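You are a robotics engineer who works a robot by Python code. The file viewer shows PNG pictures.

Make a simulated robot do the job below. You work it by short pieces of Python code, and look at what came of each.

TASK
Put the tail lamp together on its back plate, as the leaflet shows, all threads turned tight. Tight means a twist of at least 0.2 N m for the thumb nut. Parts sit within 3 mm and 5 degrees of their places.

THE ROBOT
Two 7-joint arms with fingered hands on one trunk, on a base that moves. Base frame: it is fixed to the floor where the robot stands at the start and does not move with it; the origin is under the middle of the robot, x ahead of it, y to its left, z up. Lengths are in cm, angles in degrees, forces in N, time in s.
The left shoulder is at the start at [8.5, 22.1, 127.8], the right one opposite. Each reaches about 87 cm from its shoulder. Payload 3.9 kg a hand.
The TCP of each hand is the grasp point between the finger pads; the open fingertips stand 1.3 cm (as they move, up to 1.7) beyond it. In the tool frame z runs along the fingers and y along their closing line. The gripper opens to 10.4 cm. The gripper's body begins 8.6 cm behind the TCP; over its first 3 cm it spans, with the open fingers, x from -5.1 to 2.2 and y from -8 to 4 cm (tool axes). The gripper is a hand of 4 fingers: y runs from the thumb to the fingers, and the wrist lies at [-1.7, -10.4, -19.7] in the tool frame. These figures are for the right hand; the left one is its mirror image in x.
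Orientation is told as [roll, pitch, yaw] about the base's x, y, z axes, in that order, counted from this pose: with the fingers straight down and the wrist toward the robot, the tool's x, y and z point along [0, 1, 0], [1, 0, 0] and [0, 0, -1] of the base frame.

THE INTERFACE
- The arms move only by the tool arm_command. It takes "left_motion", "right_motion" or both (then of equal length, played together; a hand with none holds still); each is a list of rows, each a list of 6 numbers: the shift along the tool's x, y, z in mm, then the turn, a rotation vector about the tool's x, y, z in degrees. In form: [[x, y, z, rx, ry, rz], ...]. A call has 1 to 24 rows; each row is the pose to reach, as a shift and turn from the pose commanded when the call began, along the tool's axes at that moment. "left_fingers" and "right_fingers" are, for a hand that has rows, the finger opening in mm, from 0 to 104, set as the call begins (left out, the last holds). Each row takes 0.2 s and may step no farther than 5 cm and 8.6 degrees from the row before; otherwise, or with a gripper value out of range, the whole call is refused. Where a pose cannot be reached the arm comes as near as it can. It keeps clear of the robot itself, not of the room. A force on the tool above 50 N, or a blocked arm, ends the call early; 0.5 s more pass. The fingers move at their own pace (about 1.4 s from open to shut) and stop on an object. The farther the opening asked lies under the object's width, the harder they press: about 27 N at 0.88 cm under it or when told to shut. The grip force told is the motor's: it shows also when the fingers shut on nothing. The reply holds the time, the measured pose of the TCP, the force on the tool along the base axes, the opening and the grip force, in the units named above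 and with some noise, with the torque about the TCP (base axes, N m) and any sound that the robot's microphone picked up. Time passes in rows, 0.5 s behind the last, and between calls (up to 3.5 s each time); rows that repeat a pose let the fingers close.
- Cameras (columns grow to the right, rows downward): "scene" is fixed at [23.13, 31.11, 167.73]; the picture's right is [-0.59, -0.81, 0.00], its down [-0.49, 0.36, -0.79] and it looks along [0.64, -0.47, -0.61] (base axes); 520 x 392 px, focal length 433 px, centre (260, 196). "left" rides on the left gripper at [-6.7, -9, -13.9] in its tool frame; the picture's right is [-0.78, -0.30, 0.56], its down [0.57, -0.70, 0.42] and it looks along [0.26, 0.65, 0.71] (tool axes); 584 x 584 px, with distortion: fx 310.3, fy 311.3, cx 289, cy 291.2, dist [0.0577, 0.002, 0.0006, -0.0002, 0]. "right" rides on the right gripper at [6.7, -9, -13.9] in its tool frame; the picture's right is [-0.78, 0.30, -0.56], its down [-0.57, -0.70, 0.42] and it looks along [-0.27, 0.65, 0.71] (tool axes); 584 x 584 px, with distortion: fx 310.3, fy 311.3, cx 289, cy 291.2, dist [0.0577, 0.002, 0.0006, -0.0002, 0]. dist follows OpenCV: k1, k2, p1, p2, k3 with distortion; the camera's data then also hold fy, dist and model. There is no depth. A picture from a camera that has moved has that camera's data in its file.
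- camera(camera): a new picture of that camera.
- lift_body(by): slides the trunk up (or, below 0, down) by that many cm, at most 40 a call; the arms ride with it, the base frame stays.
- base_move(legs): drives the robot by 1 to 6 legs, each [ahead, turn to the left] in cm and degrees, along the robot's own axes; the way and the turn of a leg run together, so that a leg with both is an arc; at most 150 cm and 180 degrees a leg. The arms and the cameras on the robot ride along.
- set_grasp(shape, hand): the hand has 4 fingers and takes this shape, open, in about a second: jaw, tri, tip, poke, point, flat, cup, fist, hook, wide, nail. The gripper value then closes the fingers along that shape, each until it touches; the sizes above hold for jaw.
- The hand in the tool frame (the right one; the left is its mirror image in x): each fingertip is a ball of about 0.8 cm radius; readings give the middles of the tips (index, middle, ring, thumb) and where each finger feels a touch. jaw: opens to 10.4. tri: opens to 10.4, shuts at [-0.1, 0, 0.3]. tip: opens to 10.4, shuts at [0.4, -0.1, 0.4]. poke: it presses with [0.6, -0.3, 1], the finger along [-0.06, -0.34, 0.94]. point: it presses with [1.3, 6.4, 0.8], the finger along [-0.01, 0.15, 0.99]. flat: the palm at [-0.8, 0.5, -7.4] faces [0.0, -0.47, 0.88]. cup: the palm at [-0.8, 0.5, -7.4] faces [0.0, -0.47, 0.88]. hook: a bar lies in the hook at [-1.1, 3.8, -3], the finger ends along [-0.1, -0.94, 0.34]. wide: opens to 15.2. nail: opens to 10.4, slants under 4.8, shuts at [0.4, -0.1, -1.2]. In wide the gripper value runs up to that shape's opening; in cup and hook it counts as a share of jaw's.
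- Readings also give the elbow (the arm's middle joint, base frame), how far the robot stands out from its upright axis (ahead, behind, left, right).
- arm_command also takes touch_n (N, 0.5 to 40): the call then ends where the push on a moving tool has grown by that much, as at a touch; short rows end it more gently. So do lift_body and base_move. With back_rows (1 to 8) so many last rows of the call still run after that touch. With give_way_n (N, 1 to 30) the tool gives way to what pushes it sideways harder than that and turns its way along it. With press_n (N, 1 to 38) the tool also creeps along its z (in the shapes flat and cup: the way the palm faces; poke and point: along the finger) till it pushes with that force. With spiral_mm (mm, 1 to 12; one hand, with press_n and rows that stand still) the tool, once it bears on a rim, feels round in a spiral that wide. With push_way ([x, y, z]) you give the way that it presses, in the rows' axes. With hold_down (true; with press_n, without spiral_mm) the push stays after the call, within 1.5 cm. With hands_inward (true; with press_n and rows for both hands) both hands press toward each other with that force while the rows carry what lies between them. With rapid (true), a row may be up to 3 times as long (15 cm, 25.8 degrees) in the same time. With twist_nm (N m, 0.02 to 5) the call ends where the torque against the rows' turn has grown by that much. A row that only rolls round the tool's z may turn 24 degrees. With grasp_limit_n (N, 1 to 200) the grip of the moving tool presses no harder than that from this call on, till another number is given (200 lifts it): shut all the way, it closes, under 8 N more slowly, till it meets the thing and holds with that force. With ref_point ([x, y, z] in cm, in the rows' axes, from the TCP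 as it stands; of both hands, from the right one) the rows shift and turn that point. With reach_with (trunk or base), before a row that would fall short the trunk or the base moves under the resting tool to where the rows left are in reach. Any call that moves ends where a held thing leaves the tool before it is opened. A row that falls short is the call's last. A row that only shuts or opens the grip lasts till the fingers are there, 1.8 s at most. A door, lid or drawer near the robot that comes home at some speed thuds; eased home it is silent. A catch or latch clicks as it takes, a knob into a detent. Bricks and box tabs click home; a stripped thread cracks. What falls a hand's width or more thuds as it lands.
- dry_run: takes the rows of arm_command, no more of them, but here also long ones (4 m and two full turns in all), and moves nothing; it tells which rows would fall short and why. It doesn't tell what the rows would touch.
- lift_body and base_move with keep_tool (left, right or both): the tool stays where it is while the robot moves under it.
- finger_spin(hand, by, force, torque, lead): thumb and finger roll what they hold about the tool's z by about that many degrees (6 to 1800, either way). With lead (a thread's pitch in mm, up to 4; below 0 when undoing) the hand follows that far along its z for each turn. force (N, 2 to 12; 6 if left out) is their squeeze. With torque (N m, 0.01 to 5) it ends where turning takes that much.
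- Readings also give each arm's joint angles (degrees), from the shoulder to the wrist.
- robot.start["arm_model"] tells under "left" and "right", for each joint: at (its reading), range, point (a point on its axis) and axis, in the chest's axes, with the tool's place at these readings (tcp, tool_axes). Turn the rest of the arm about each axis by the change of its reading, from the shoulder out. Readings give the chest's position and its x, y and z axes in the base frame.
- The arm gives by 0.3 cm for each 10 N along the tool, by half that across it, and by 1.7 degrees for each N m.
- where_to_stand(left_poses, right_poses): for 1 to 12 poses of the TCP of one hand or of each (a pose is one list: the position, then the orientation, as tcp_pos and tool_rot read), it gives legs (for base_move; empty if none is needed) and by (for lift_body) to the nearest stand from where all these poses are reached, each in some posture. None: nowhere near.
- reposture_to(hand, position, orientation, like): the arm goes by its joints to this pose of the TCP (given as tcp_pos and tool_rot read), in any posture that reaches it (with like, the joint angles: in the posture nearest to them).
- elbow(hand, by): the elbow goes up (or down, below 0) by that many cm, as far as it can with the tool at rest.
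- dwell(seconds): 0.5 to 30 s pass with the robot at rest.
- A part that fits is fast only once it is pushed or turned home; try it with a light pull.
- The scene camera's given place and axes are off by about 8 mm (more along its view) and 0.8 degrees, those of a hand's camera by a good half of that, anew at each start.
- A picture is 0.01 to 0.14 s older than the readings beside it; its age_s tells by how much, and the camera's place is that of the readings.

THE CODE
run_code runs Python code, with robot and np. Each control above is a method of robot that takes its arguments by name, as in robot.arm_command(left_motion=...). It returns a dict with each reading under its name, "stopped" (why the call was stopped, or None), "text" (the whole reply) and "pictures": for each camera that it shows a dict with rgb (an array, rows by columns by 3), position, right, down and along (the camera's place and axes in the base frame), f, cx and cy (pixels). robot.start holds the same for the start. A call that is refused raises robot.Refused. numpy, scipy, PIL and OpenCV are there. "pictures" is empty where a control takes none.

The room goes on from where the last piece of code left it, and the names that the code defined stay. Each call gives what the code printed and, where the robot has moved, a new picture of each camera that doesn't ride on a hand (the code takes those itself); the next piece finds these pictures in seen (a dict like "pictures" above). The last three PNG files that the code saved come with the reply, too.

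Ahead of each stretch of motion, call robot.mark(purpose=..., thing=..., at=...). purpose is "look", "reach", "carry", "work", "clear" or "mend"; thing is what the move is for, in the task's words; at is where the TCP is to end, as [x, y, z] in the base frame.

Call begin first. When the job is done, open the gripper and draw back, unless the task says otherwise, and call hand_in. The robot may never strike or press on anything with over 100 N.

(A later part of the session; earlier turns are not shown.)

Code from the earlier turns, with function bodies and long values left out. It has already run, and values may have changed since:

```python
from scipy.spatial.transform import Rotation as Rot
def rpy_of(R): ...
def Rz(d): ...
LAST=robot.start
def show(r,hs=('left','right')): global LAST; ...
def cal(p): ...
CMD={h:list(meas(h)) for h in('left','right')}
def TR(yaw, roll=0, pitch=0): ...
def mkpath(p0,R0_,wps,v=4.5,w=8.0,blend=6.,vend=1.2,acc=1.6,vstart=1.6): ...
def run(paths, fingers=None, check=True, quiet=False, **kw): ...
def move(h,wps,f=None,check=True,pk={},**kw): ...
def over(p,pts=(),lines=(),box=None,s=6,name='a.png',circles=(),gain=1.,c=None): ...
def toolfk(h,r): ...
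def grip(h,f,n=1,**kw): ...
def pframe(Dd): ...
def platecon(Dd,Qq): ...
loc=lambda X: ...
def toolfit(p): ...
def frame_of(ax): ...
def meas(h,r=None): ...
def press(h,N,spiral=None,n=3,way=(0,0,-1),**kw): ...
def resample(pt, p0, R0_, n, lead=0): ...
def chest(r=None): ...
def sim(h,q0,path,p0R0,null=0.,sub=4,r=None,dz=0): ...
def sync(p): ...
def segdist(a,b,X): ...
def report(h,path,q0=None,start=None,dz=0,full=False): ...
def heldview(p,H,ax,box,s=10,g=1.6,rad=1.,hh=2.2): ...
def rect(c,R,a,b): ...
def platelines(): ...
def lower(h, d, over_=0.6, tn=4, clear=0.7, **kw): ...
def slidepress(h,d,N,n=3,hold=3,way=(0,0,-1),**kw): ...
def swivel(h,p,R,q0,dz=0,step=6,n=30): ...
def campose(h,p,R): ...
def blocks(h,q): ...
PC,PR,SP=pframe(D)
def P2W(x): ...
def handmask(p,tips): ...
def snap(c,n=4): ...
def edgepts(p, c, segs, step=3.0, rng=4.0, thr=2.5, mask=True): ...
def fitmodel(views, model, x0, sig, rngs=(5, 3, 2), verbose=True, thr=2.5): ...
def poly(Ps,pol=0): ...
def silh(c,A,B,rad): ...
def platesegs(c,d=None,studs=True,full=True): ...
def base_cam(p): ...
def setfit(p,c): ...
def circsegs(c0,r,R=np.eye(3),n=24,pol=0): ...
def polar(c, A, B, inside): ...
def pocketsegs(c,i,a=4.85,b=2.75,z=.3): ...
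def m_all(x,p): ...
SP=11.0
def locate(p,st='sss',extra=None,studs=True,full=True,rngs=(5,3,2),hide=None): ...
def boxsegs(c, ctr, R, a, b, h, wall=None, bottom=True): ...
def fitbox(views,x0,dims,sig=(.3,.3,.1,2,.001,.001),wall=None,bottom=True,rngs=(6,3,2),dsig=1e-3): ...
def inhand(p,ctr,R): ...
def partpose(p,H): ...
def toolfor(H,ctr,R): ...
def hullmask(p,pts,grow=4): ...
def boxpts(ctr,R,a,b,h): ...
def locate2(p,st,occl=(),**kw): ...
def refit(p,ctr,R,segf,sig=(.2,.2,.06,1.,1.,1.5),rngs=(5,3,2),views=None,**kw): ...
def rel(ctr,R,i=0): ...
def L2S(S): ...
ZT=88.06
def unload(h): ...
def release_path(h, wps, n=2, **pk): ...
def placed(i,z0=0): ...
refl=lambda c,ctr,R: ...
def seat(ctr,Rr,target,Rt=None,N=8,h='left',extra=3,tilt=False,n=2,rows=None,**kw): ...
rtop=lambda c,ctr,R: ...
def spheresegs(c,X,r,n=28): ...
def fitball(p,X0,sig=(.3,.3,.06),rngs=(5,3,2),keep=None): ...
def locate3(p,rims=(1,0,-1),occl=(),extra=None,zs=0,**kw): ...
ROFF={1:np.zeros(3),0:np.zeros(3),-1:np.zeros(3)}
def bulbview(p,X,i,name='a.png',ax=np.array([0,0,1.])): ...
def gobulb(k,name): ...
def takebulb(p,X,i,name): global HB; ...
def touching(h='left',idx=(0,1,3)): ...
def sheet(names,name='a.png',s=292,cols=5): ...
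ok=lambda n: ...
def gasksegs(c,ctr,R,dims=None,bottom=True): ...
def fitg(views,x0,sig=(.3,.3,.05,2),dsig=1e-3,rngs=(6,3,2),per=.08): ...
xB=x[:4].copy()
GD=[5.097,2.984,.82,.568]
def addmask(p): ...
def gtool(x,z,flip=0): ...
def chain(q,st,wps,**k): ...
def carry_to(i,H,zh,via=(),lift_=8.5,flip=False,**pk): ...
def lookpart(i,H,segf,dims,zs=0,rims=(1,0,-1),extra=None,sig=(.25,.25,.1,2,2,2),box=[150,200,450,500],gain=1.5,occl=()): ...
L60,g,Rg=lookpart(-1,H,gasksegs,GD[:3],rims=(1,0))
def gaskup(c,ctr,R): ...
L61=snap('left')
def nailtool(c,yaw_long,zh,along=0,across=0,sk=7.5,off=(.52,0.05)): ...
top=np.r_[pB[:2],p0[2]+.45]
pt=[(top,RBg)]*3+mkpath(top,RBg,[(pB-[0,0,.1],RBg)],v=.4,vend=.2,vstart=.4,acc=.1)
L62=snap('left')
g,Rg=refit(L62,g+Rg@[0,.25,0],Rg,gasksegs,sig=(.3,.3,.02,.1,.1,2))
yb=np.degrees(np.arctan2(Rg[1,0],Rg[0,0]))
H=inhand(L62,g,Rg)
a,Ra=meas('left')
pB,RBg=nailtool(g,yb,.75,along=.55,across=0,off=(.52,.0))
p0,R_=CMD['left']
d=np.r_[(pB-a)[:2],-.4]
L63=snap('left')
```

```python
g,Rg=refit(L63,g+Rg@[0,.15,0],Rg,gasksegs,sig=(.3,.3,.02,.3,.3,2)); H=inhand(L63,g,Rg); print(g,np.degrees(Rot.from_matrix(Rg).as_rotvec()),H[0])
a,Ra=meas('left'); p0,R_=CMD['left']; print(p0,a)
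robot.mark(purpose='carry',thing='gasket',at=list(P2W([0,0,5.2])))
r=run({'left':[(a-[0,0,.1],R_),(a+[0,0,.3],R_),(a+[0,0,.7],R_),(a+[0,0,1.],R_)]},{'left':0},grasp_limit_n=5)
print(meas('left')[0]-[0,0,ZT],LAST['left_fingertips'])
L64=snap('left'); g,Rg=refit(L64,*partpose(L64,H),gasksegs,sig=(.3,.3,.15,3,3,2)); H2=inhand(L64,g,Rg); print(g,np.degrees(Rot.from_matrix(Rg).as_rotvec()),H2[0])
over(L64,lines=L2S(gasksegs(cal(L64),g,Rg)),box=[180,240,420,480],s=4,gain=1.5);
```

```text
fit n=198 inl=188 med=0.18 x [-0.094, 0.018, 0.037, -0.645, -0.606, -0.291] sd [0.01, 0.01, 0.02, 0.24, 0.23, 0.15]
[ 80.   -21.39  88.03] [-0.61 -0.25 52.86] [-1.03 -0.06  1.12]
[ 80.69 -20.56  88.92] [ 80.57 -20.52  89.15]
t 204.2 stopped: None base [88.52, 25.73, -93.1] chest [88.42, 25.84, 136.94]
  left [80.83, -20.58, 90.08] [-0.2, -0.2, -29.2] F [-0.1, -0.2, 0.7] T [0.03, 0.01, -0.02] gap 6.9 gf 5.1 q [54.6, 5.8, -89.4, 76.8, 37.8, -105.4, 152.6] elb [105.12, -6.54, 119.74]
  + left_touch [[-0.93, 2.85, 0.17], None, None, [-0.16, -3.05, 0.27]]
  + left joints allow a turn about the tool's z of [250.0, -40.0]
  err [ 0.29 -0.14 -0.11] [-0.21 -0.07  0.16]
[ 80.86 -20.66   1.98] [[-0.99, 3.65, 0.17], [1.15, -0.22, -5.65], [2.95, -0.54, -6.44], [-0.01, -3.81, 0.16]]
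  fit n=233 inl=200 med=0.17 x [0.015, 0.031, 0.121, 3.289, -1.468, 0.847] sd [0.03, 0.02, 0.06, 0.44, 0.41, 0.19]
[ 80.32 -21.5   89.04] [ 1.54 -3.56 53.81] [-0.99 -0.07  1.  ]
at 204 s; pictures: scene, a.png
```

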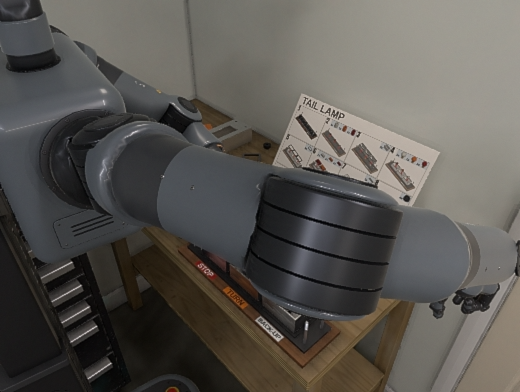

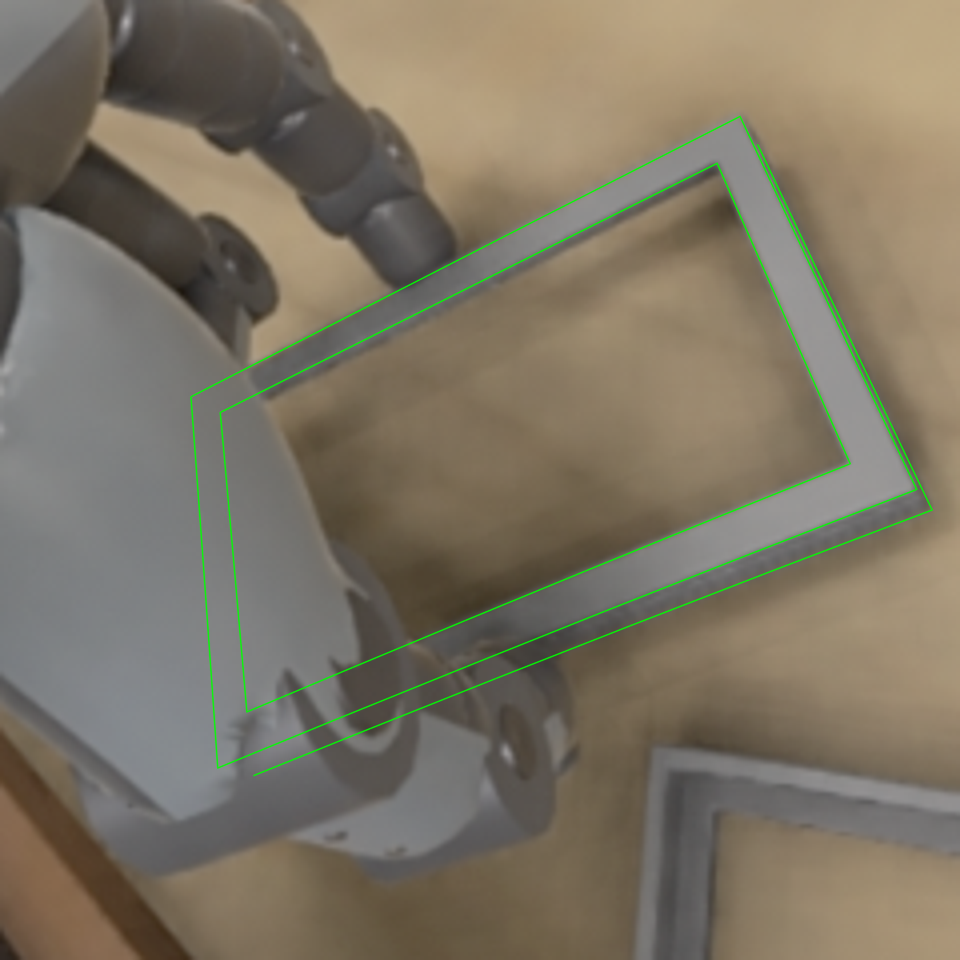

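```python
L65=snap('left'); g,Rg=refit(L65,*partpose(L65,H2),gasksegs,sig=(.3,.3,.15,3,3,2)); H3=inhand(L65,g,Rg); print(g,np.degrees(Rot.from_matrix(Rg).as_rotvec()),H3[0])
print(np.abs(L65['rgb'].astype(float)-L64['rgb'])[260:440,220:420].mean())
over(L65,lines=L2S(gasksegs(cal(L65),g,Rg)),box=[180,240,420,480],s=4,gain=1.5);
Hh=(H3[0],H3[1])
Rlev=Rz(np.degrees(np.arctan2(Rg[1,0],Rg[0,0]))); Hh=(H3[0],toolfit(L65)[1].T@Rlev)
for i in (0,-1):
    wps=carry_to(i,Hh,5.3,via=[(P2W([SP*i+(0 if i==0 else 1),-7,8.3]),None)],lift_=6.5); print(wps[-1][0],rpy_of(wps[-1][1])); report('left',mkpath(*CMD['left'],wps))
```

```text
fit n=233 inl=201 med=0.17 x [-0.011, 0.008, 0.026, 0.186, 0.01, 0.079] sd [0.03, 0.02, 0.06, 0.44, 0.4, 0.19]
[ 80.31 -21.49  89.06] [ 1.72 -3.64 53.88] [-0.99 -0.08  0.98]
2.245064814814815
[78.24 -7.32 96.38] [ -0.3   -0.06 -76.56]
left rows 12 link-axis dist {'chest': 38.6, 'studs': 19.7, 'bench': 17.7, 'leaf': 30.2} min elbow z 120.3 ikerr 0.0 margins [106  29  43  25 124   2  19] end q [  60   16 -103  116   24 -104  137] elb [110.  -9. 123.]
[67.31 -8.56 96.38] [ -0.3   -0.06 -76.56]
left rows 12 link-axis dist {'chest': 38.6, 'studs': 19.7, 'bench': 17.7, 'leaf': 30.2} min elbow z 120.3 ikerr 0.0 margins [102  19  47  48 124   2  19] end q [  65   -3  -99   92   32 -100  133] elb [100.  -7. 123.]
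at 204 s; pictures: a.png
```

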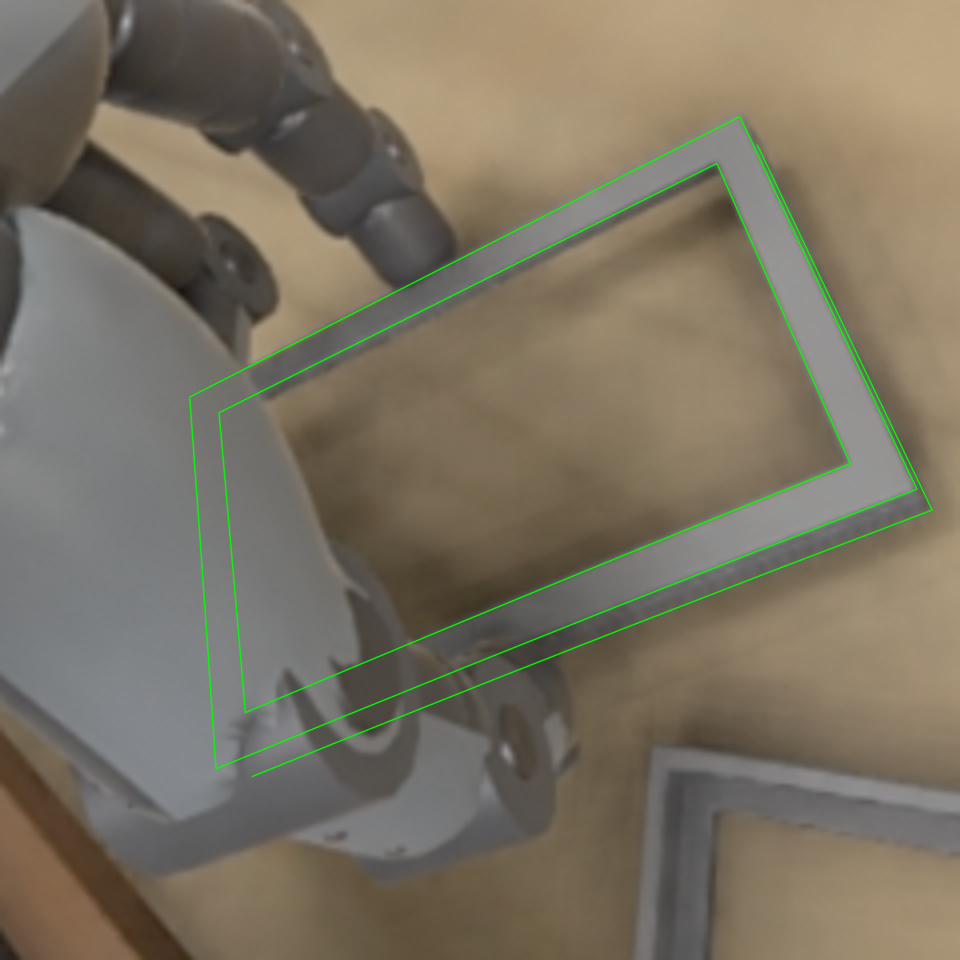

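```python
r=robot.dwell(seconds=1); show(r,['left'])
L65=snap('left'); g,Rg=refit(L65,*partpose(L65,H3),gasksegs,sig=(.3,.3,.15,3,3,2)); H4=inhand(L65,g,Rg); print(g,np.degrees(Rot.from_matrix(Rg).as_rotvec()),H4[0],r['left_fingertips'])
over(L65,lines=L2S(gasksegs(cal(L65),g,Rg)),box=[180,240,420,480],s=4,gain=1.5);
```

```text
t 205.2 stopped: None base [88.52, 25.73, -93.2] chest [88.41, 25.83, 136.94]
  left [80.82, -20.6, 90.06] [-0.2, -0.3, -29.2] F [0.4, 0.0, -0.1] T [-0.02, 0.0, 0.03] gap 6.95 gf 4.7 q [54.6, 5.7, -89.4, 76.8, 37.8, -105.4, 152.6] elb [105.0, -6.43, 119.95]
  + left_mean force [0.09, 0.05, -0.07]
  + left_touch [[-1.0, 2.92, 0.19], None, None, [-0.04, -3.01, 0.24]]
  + right_mean force [0.0, 0.14, 0.16]
  fit n=233 inl=219 med=0.17 x [-0.032, 0.043, -0.012, 0.654, -0.938, -0.057] sd [0.03, 0.02, 0.06, 0.41, 0.4, 0.17]
[ 80.27 -21.47  89.03] [ 1.87 -4.86 53.83] [-0.97 -0.13  0.99] [[-1.04, 3.48, 0.23], [1.15, -0.22, -5.65], [3.02, -0.46, -6.36], [-0.01, -3.81, 0.16]]
at 205 s; pictures: scene, a.png
```

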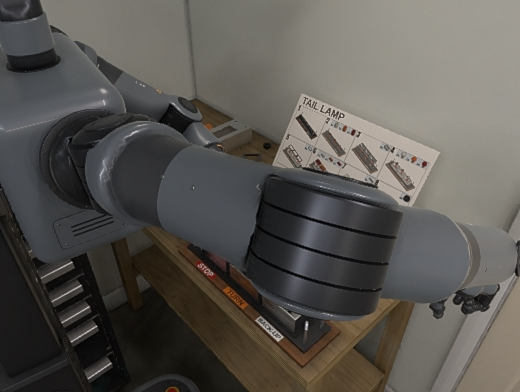

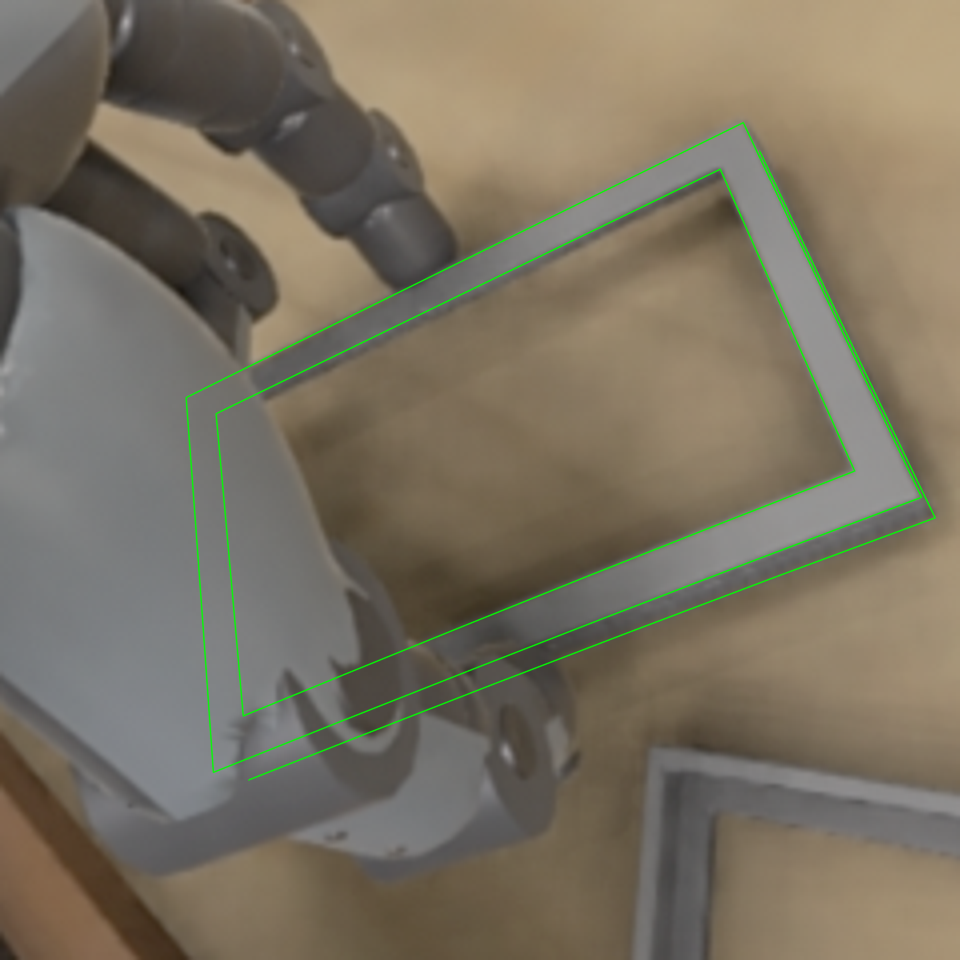

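```python
Rt0=toolfit(L65)[1]; ax=Rg@[0,1,0]; tilt=np.degrees(Rot.from_matrix(Rz(53.83).T@Rg).as_rotvec()); print(tilt)
Hh=(H4[0],Rt0.T@Rz(53.83)@Rot.from_rotvec(np.radians([0,tilt[1]-2,0])).as_matrix())
pt_,Rt=toolfor(Hh,P2W([0,0,5.4]),PR); p0,R_=CMD['left']
wps=[(p0+[0,0,4],Rz(-8)@R_),(p0+[-.5,2.5,7.6],Rz(-25)@R_),(pt_+[0,0,1.6],Rt),(pt_,Rt)]
print(pt_,rpy_of(Rt)); pk=dict(vstart=1.,vend=.6,blend=3,v=3.5); report('left',mkpath(*CMD['left'],wps,**pk))
r=move('left',wps,pk=pk)
L66,g,Rg=lookpart(0,Hh,gasksegs,GD[:3],rims=(1,-1),sig=(.25,.25,.12,2,3,2)); print(inhand(L66,g,Rg)[0],LAST['left_fingertips'])
```

```text
[-0.52 -4.99  0.04]
[78.34 -7.36 96.36] [ -7.21   0.76 -76.52]
left rows 10 link-axis dist {'chest': 38.6, 'studs': 19.4, 'bench': 17.1, 'leaf': 30.0} min elbow z 120.2 ikerr 0.0 margins [109  30  41  23 126   7  20] end q [  59   20 -105  119   18  -99  141] elb [112.  -9. 123.]
rows 10
t 207.6 stopped: None base [88.52, 25.73, -93.2] chest [88.42, 25.82, 136.94]
  left [78.37, -7.47, 96.28] [-6.7, 0.6, -76.5] F [0.1, -0.5, 0.3] T [0.0, -0.03, 0.02] gap 6.95 gf 4.7 q [59.7, 20.3, -105.6, 119.2, 18.3, -100.1, 140.9] elb [111.75, -8.78, 122.86]
  + left_touch [[-0.89, 2.96, 0.11], None, None, [-0.09, -2.93, 0.12]]
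  + left joints allow a turn about the tool's z of [310.0, -40.0]
  err [ 0.14 -0.11 -0.09] [ 0.04 -0.42  0.03]
  fit n=641 inl=622 med=0.23 x [0.096, -0.089, -0.276, -0.027, -0.076, 0.092] sd [0.02, 0.02, 0.01, 0.04, 0.04, 0.02]
  fit n=233 inl=230 med=0.19 x [-0.018, -0.108, -0.175, -1.895, 0.423, 0.09] sd [0.01, 0.03, 0.06, 0.48, 0.35, 0.17]
  part in plate frame [-0.06 -0.11  5.34] rot [-1.8  0.1  0.1]
[-0.99 -0.02  1.17] [[-1.04, 3.48, 0.23], [1.15, -0.22, -5.65], [3.02, -0.46, -6.36], [-0.01, -3.81, 0.16]]
at 208 s; pictures: scene, a.png
```

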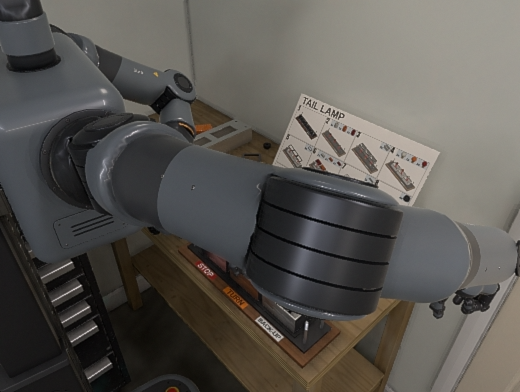

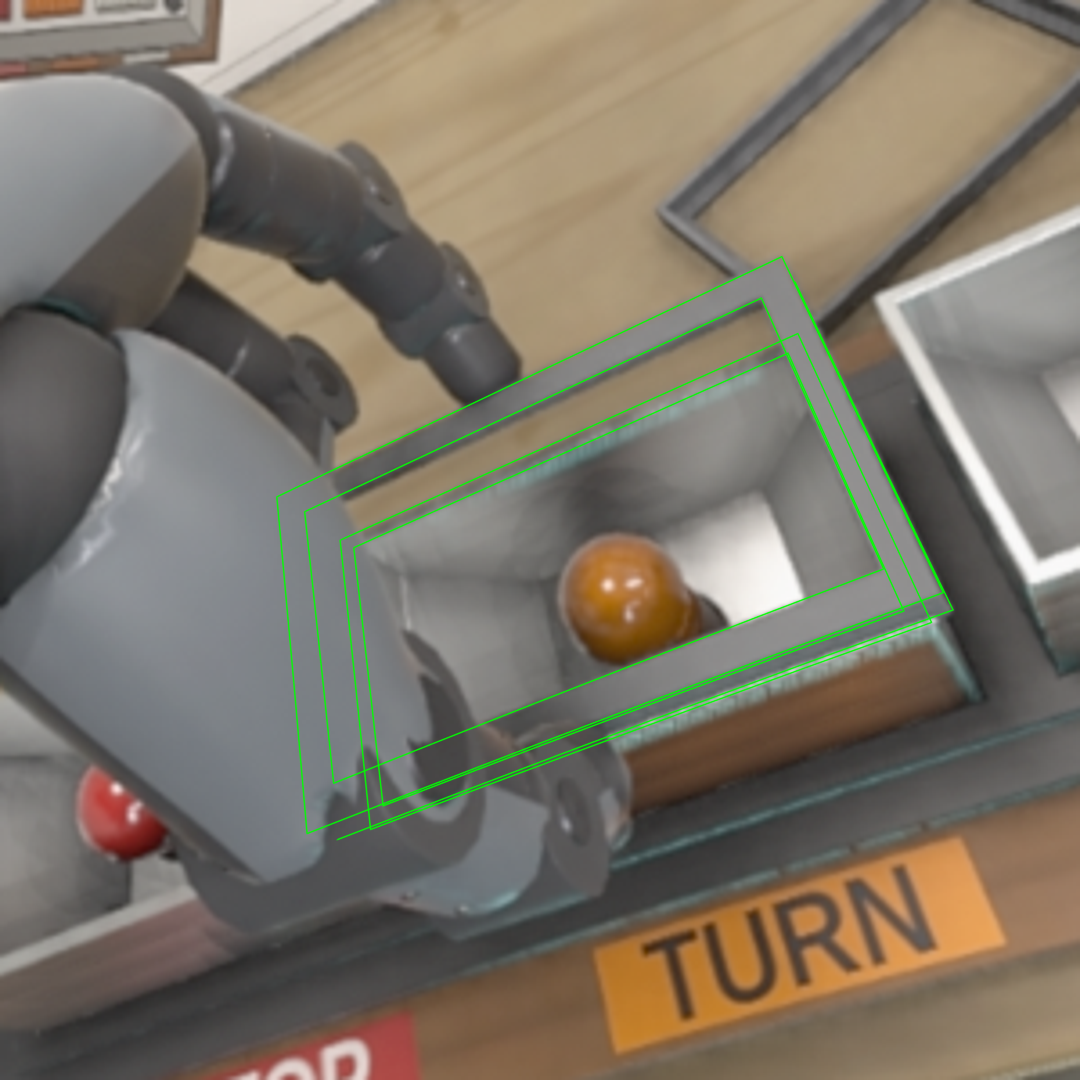

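```python
def barmask(p,g,Rg):
    a,b,hh,w=GD; m=np.zeros((584,584),bool)
    for sx,sy,aa,bb in((0,1,a,w/2),(0,-1,a,w/2),(1,0,w/2,b),(-1,0,w/2,b)):
        m|=hullmask(p,boxpts(g+Rg@[sx*(a-w/2),sy*(b-w/2),0],Rg,aa,bb,hh),1)
    return m
def reflfit(p,i,m=None):
    m0=p['mask']; p['mask']=m0 if m is None else m0|m
    c_,R_=refit(p,P2W([SP*i,0,0]),PR,rtop,sig=(.15,.15,.02,.2,.2,.7),rngs=(3,2),verbose=False); p['mask']=m0; rel(c_,R_,i); return c_,R_
reflfit(L66,0,barmask(L66,g,Rg)); reflfit(L66,-1); reflfit(L66,1)
print('L60'); reflfit(L60,0); reflfit(L60,-1)
for n in ['L56','L52','L42','L41','L39']:
    print(n); p=globals()[n]
    for i in(1,0,-1):
        try: reflfit(p,i)
        except Exception as e: print('  -')
```

```text
part in plate frame [0.   0.03 0.  ] rot [-0.  -0.  -0.3]
  part in plate frame [ 0.02 -0.01 -0.  ] rot [-0.  -0.1  0. ]
  part in plate frame [-0.01  0.03  0.  ] rot [-0.  -0.  -0.2]
L60
  part in plate frame [-0.07  0.02  0.  ] rot [-0.  -0.2 -0.1]
  part in plate frame [ 0.05 -0.01 -0.02] rot [ 0.1  0.  -0.1]
L56
  -
  part in plate frame [ 0.01 -0.    0.01] rot [-0.  -0.1 -0.1]
  part in plate frame [ 0.09 -0.05 -0.  ] rot [-0.1  0.1 -0.3]
L52
  -
  part in plate frame [ 0.   -0.01  0.01] rot [-0.1 -0.  -0.2]
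  part in plate frame [ 0.09 -0.04  0.01] rot [-0.2  0.1 -0.2]
L42
  part in plate frame [-0.01  0.08 -0.01] rot [ 0.2 -0.1  0.1]
  part in plate frame [-0.03  0.05  0.  ] rot [-0.1  0.1 -0.1]
  part in plate frame [ 0.05 -0.04 -0.  ] rot [0.  0.  0.1]
L41
  part in plate frame [-0.02  0.08 -0.01] rot [ 0.2 -0.1  0.1]
  part in plate frame [0.01 0.07 0.01] rot [-0.1  0.   0.2]
  part in plate frame [ 0.04 -0.03  0.  ] rot [0.  0.  0.1]
L39
  part in plate frame [-0.05  0.03 -0.01] rot [-0.   0.1  0.1]
  part in plate frame [-0.03  0.03  0.  ] rot [ 0.   0.1 -0.1]
  part in plate frame [ 0.24 -0.05 -0.01] rot [ 0.  -0.   0.2]
at 208 s; pictures: none, as the robot has not moved
```

```python
ROFF[0]=PR@np.array([0,.03,0]); ROFF[-1]=PR@np.array([.05,-.02,0]); ROFF[1]=PR@np.array([-.02,.05,0])
Hh=inhand(L66,g,Rg)
d=P2W([0,0,4.57])+ROFF[0]-g; print(PR.T@d)
r=lower('left',d,over_=.7,tn=2,clear=.55)
L67,g,Rg=lookpart(0,Hh,gasksegs,GD[:3],rims=(1,-1),sig=(.25,.25,.12,2,3,2)); print(inhand(L67,g,Rg)[0],LAST['left_fingertips'])
```

```text
[ 0.06  0.14 -0.77]
rows 5
t 209.2 stopped: stopped in row 5 (left hand): the force on the tool changed by as much as was asked; the commanded pose now lies on the row's line, as far along as the tool got base [88.52, 25.73, -93.2] chest [88.42, 25.84, 136.94]
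  left [78.43, -7.31, 95.15] [-6.7, 0.7, -76.5] F [0.7, 0.0, -0.7] T [0.0, -0.02, 0.0] gap 6.95 gf 5.4 q [58.7, 19.8, -106.6, 117.5, 17.2, -98.9, 141.2] elb [111.57, -8.49, 122.24]
  + left_touch [[-0.91, 2.97, 0.18], None, None, [-0.06, -2.98, 0.08]]
  + left joints allow a turn about the tool's z of [320.0, -40.0]
  + stopped in row 5 (left hand) the force on the tool changed by as much as was asked; the commanded pose now lies on the row's line, as far along as the tool got
  went [ 0.11  0.28 -1.14]  past rim 0.36
  fit n=638 inl=626 med=0.17 x [0.121, -0.163, -0.071, -0.056, 0.018, -0.053] sd [0.01, 0.01, 0.01, 0.04, 0.03, 0.02]
  fit n=230 inl=215 med=0.27 x [-0.023, 0.062, 0.293, 1.454, 2.56, -0.061] sd [0.01, 0.04, 0.06, 0.48, 0.37, 0.2]
  part in plate frame [0.03 0.06 4.35] rot [0.1 2.6 0.2]
[-1.04 -0.09  0.88] [[-1.04, 3.48, 0.23], [1.15, -0.22, -5.65], [3.02, -0.46, -6.36], [-0.01, -3.81, 0.16]]
at 209 s; pictures: scene, a.png
```

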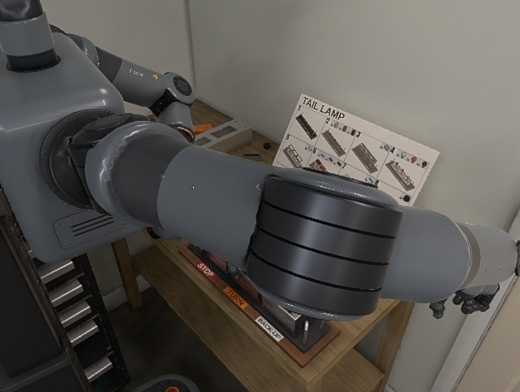

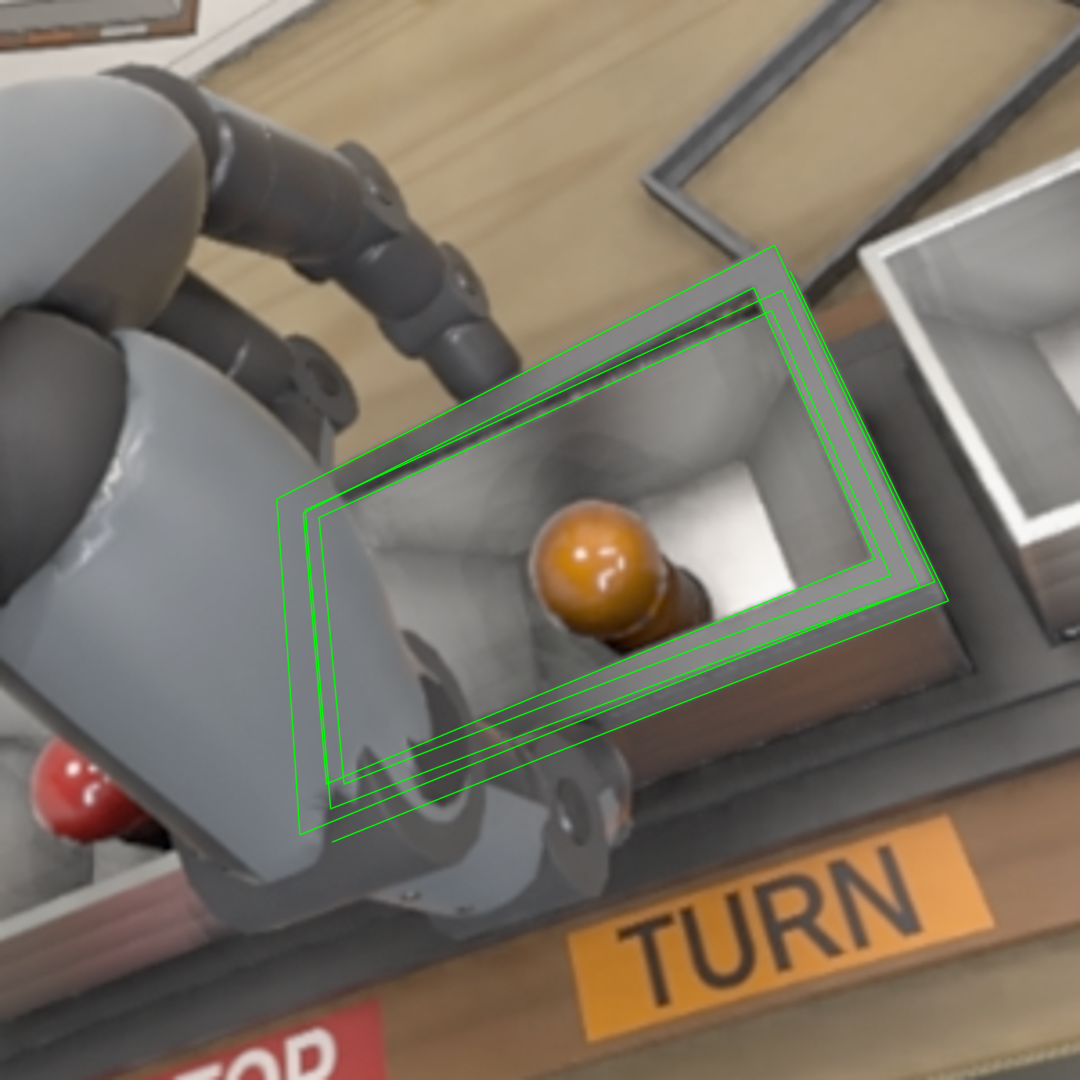

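```python
robot.mark(purpose='work',thing='gasket',at=list(CMD['left'][0]-[0,0,.3]))
Hh=inhand(L67,g,Rg)
r=slidepress('left',PR@np.array([-.2,-.03,0]),2,n=2,hold=2)
L68,g,Rg=lookpart(0,Hh,gasksegs,GD[:3],rims=(1,-1),sig=(.25,.25,.12,2,3,2)); print(inhand(L68,g,Rg)[0],LAST['left_fingertips'])
```

```text
t 210.2 stopped: None base [88.52, 25.73, -93.2] chest [88.44, 25.83, 136.94]
  left [78.14, -7.32, 94.86] [-6.7, 0.7, -76.5] F [0.2, -0.5, -0.2] T [-0.03, -0.02, 0.01] gap 6.95 gf 5.2 q [58.6, 19.3, -106.6, 116.8, 17.1, -98.7, 141.2] elb [111.58, -8.62, 122.23]
  + left_mean force [0.38, -0.67, -0.12]
  + left_touch [[-0.98, 2.88, 0.2], None, None, [-0.18, -3.01, 0.12]]
  + right_mean force [-0.16, -0.18, -0.53]
  + left joints allow a turn about the tool's z of [310.0, -40.0]
  moved [-0.32 -0.21 -0.31] now [78.26 -7.4  94.83]
  fit n=643 inl=629 med=0.17 x [0.012, -0.026, -0.212, -0.109, -0.002, -0.058] sd [0.01, 0.01, 0.01, 0.04, 0.03, 0.02]
  fit n=225 inl=225 med=0.10 x [0.054, 0.049, 0.071, 0.996, -3.384, 0.024] sd [0.01, 0.03, 0.06, 0.43, 0.31, 0.15]
  part in plate frame [-0.13  0.11  4.2 ] rot [ 0.7 -0.8  0.2]
[-0.98 -0.13  0.8 ] [[-1.03, 3.56, 0.16], [1.15, -0.22, -5.65], [3.02, -0.46, -6.36], [-0.01, -3.81, 0.16]]
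at 210 s; pictures: scene, a.png
```

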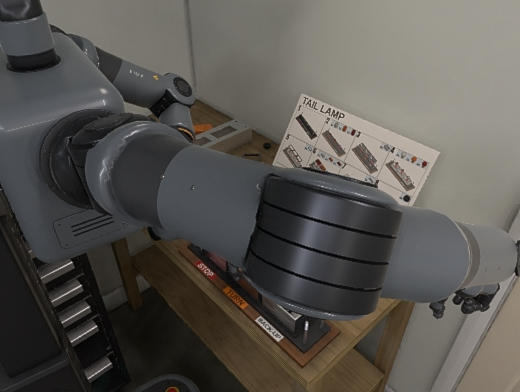

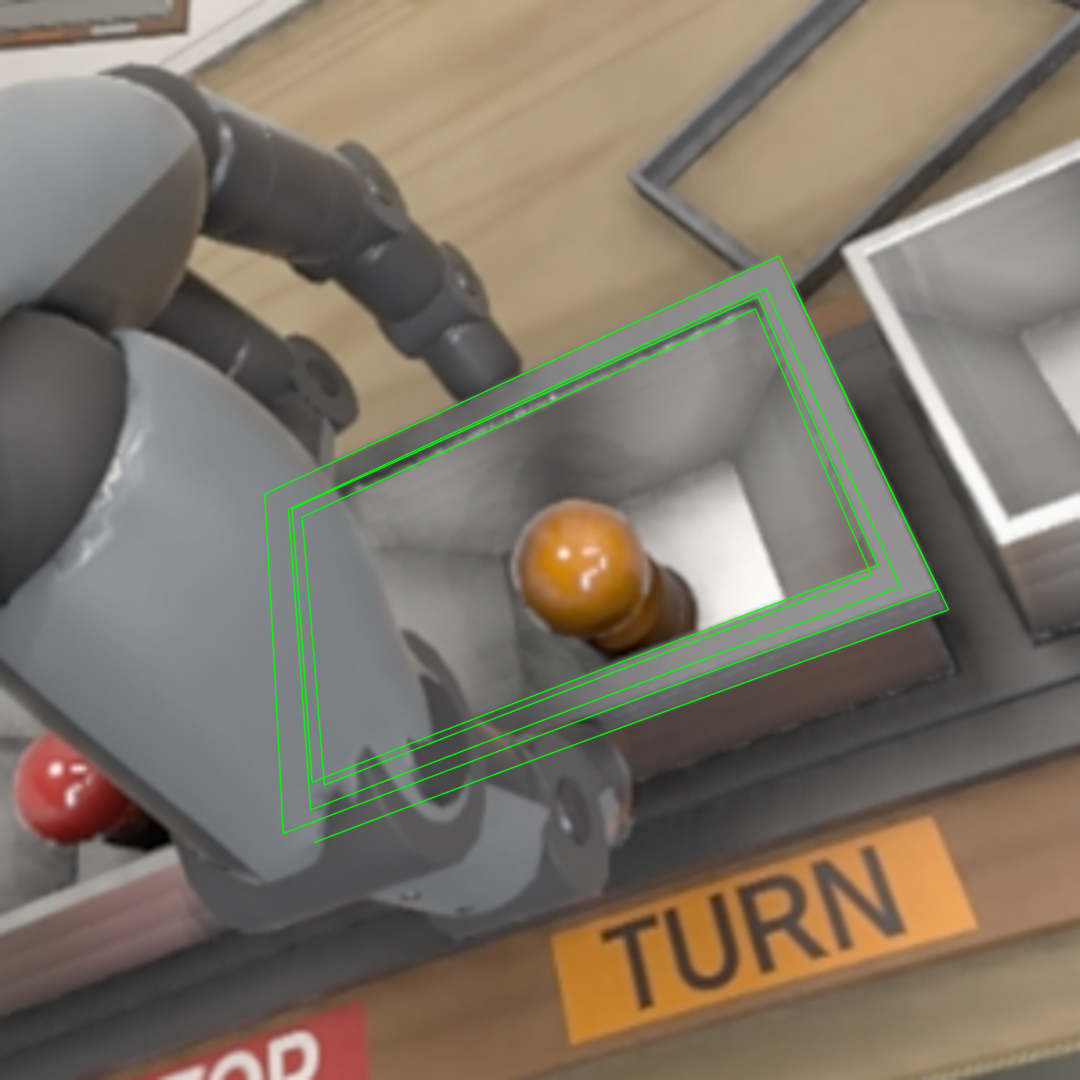

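```python
Hh=inhand(L68,g,Rg)
r=slidepress('left',PR@np.array([.1,0,0]),5,n=1,hold=3)
L69,g,Rg=lookpart(0,Hh,gasksegs,GD[:3],rims=(1,-1),sig=(.25,.25,.12,2,3,2)); print(inhand(L69,g,Rg)[0],LAST['left_fingertips'])
```

```text
t 211.5 stopped: None base [88.52, 25.73, -93.2] chest [88.43, 25.83, 136.94]
  left [78.21, -7.21, 94.39] [-6.8, 0.6, -76.6] F [1.1, -0.3, 1.4] T [-0.02, 0.0, 0.0] gap 6.95 gf 5.0 q [58.3, 19.4, -107.0, 116.3, 16.7, -98.3, 141.3] elb [111.37, -8.29, 121.89]
  + left_mean force [-0.08, -0.64, 1.99]
  + left_touch [[-0.92, 2.98, 0.16], None, None, [-0.18, -3.03, 0.12]]
  + right_mean force [0.15, -0.05, 0.23]
  + left joints allow a turn about the tool's z of [320.0, -40.0]
  moved [ 0.05  0.03 -0.33] now [78.32 -7.38 94.5 ]
  fit n=640 inl=625 med=0.18 x [-0.02, -0.037, -0.153, -0.184, 0.06, -0.036] sd [0.01, 0.01, 0.01, 0.04, 0.03, 0.02]
Traceback (most recent call last):
  File "code57", line 19, in refit
    x,sd=fitmodel(views or [p],mdl,np.zeros(6),sig,rngs=rngs,**kw); return ctr+x[:3],Rot.from_rotvec(np.radians(x[3:])).as_matrix()@R
         ~~~~~~~~^^^^^^^^^^^^^^^^^^^^^^^^^^^^^^^^^^^^^^^^^^^^^^^^^
  File "code50", line 62, in fitmodel
    s=least_squares(res,x,x_scale=sig,max_nfev=25); x=s.x
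  File "code50", line 61, in res
    e=raw(x); k=max(.45,rg*.25); return np.r_[np.sign(e)*k*np.sqrt(np.log1p((e/k)**2))/.8,(x-x0)/sig]
  File "code50", line 57, in raw
    c,segs=model(x,p); A=np.array([s[0] for s in segs])[si];B=np.array([s[1] for s in segs])[si]
                         ~~~~~~~~~~~~~~~~~~~~~~~~~~~~~~^^^^
IndexError: index 9 is out of bounds for axis 0 with size 9
at 211 s; pictures: scene
```

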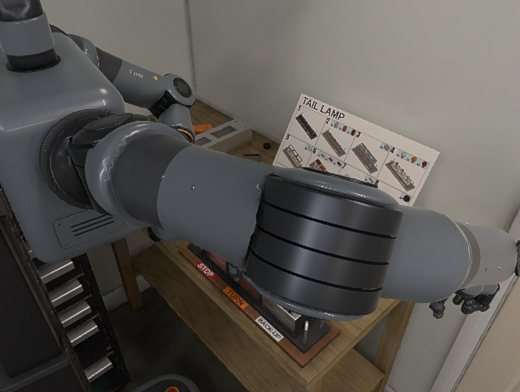

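```python
def gasksegs(c,ctr,R,dims=None,bottom=True):
    a,b,hh,w=GD if dims is None else dims
    W=lambda x,y,z: ctr+R@np.array([x,y,z]); cl=R.T@(c['position']-ctr); cs=[(a,b),(-a,b),(-a,-b),(a,-b)]
    S=poly([W(x,y,hh) for x,y in cs])+poly([W(x-np.sign(x)*w,y-np.sign(y)*w,hh) for x,y in cs])
    s=np.sign(cl[1]); S.append((W(a,s*b,0),W(-a,s*b,0)))
    return S
L69,g,Rg=lookpart(0,(Hh[0]-[0,0,.2],Hh[1]),gasksegs,GD[:3],rims=(1,-1),sig=(.25,.25,.2,2,3,2)); print(inhand(L69,g,Rg)[0],LAST['left_fingertips'])
```

```text
fit n=639 inl=624 med=0.18 x [-0.021, -0.037, -0.153, -0.185, 0.062, -0.036] sd [0.01, 0.01, 0.01, 0.04, 0.03, 0.02]
  fit n=168 inl=141 med=0.17 x [-0.117, 0.161, 0.208, 3.948, 1.049, -0.005] sd [0.02, 0.07, 0.12, 0.77, 0.45, 0.2]
  part in plate frame [-0.11  0.28  4.24] rot [ 4.6 -0.2  0.1]
[-1.08 -0.32  0.4 ] [[-0.98, 3.58, 0.19], [1.15, -0.22, -5.65], [3.02, -0.46, -6.36], [-0.01, -3.81, 0.16]]
at 211 s; pictures: a.png
```

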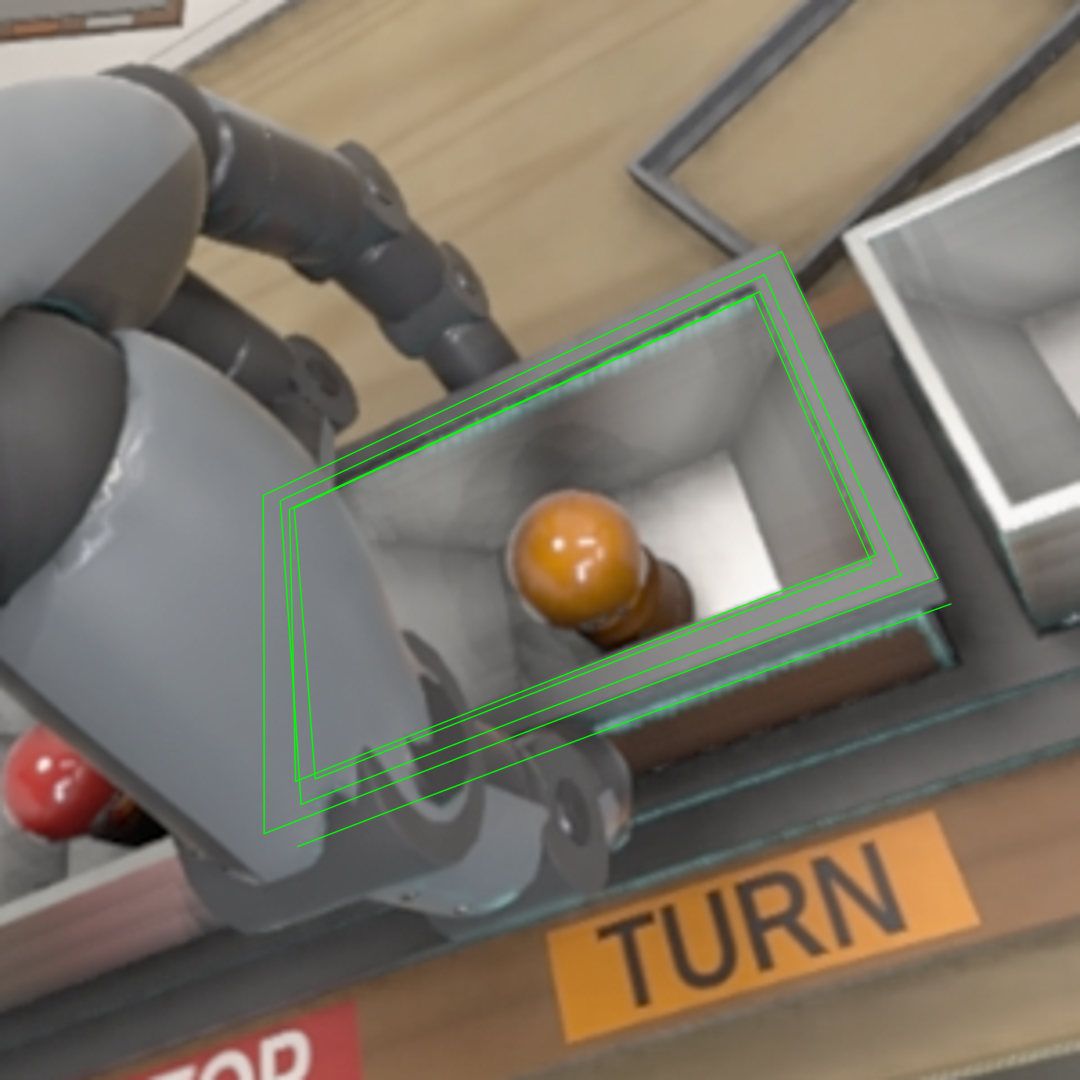

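```python
g,Rg=refit(L69,P2W([-.08,.05,4.15]),PR,gasksegs,sig=(.2,.2,.2,2,2,1),rngs=(3,2,2)); rel(g,Rg,0)
over(L69,lines=L2S(gasksegs(cal(L69),g,Rg)),box=[220,250,430,440],s=5.5,gain=1.5);
over(L69,box=[220,250,430,440],s=5.5,gain=1.5,name='b.png');
```

```text
fit n=196 inl=196 med=0.07 x [-0.027, -0.021, -0.114, -0.242, -0.195, 0.054] sd [0.01, 0.03, 0.06, 0.45, 0.39, 0.19]
  part in plate frame [-0.11  0.03  4.04] rot [-0.3 -0.2  0.1]
at 211 s; pictures: a.png, b.png
```

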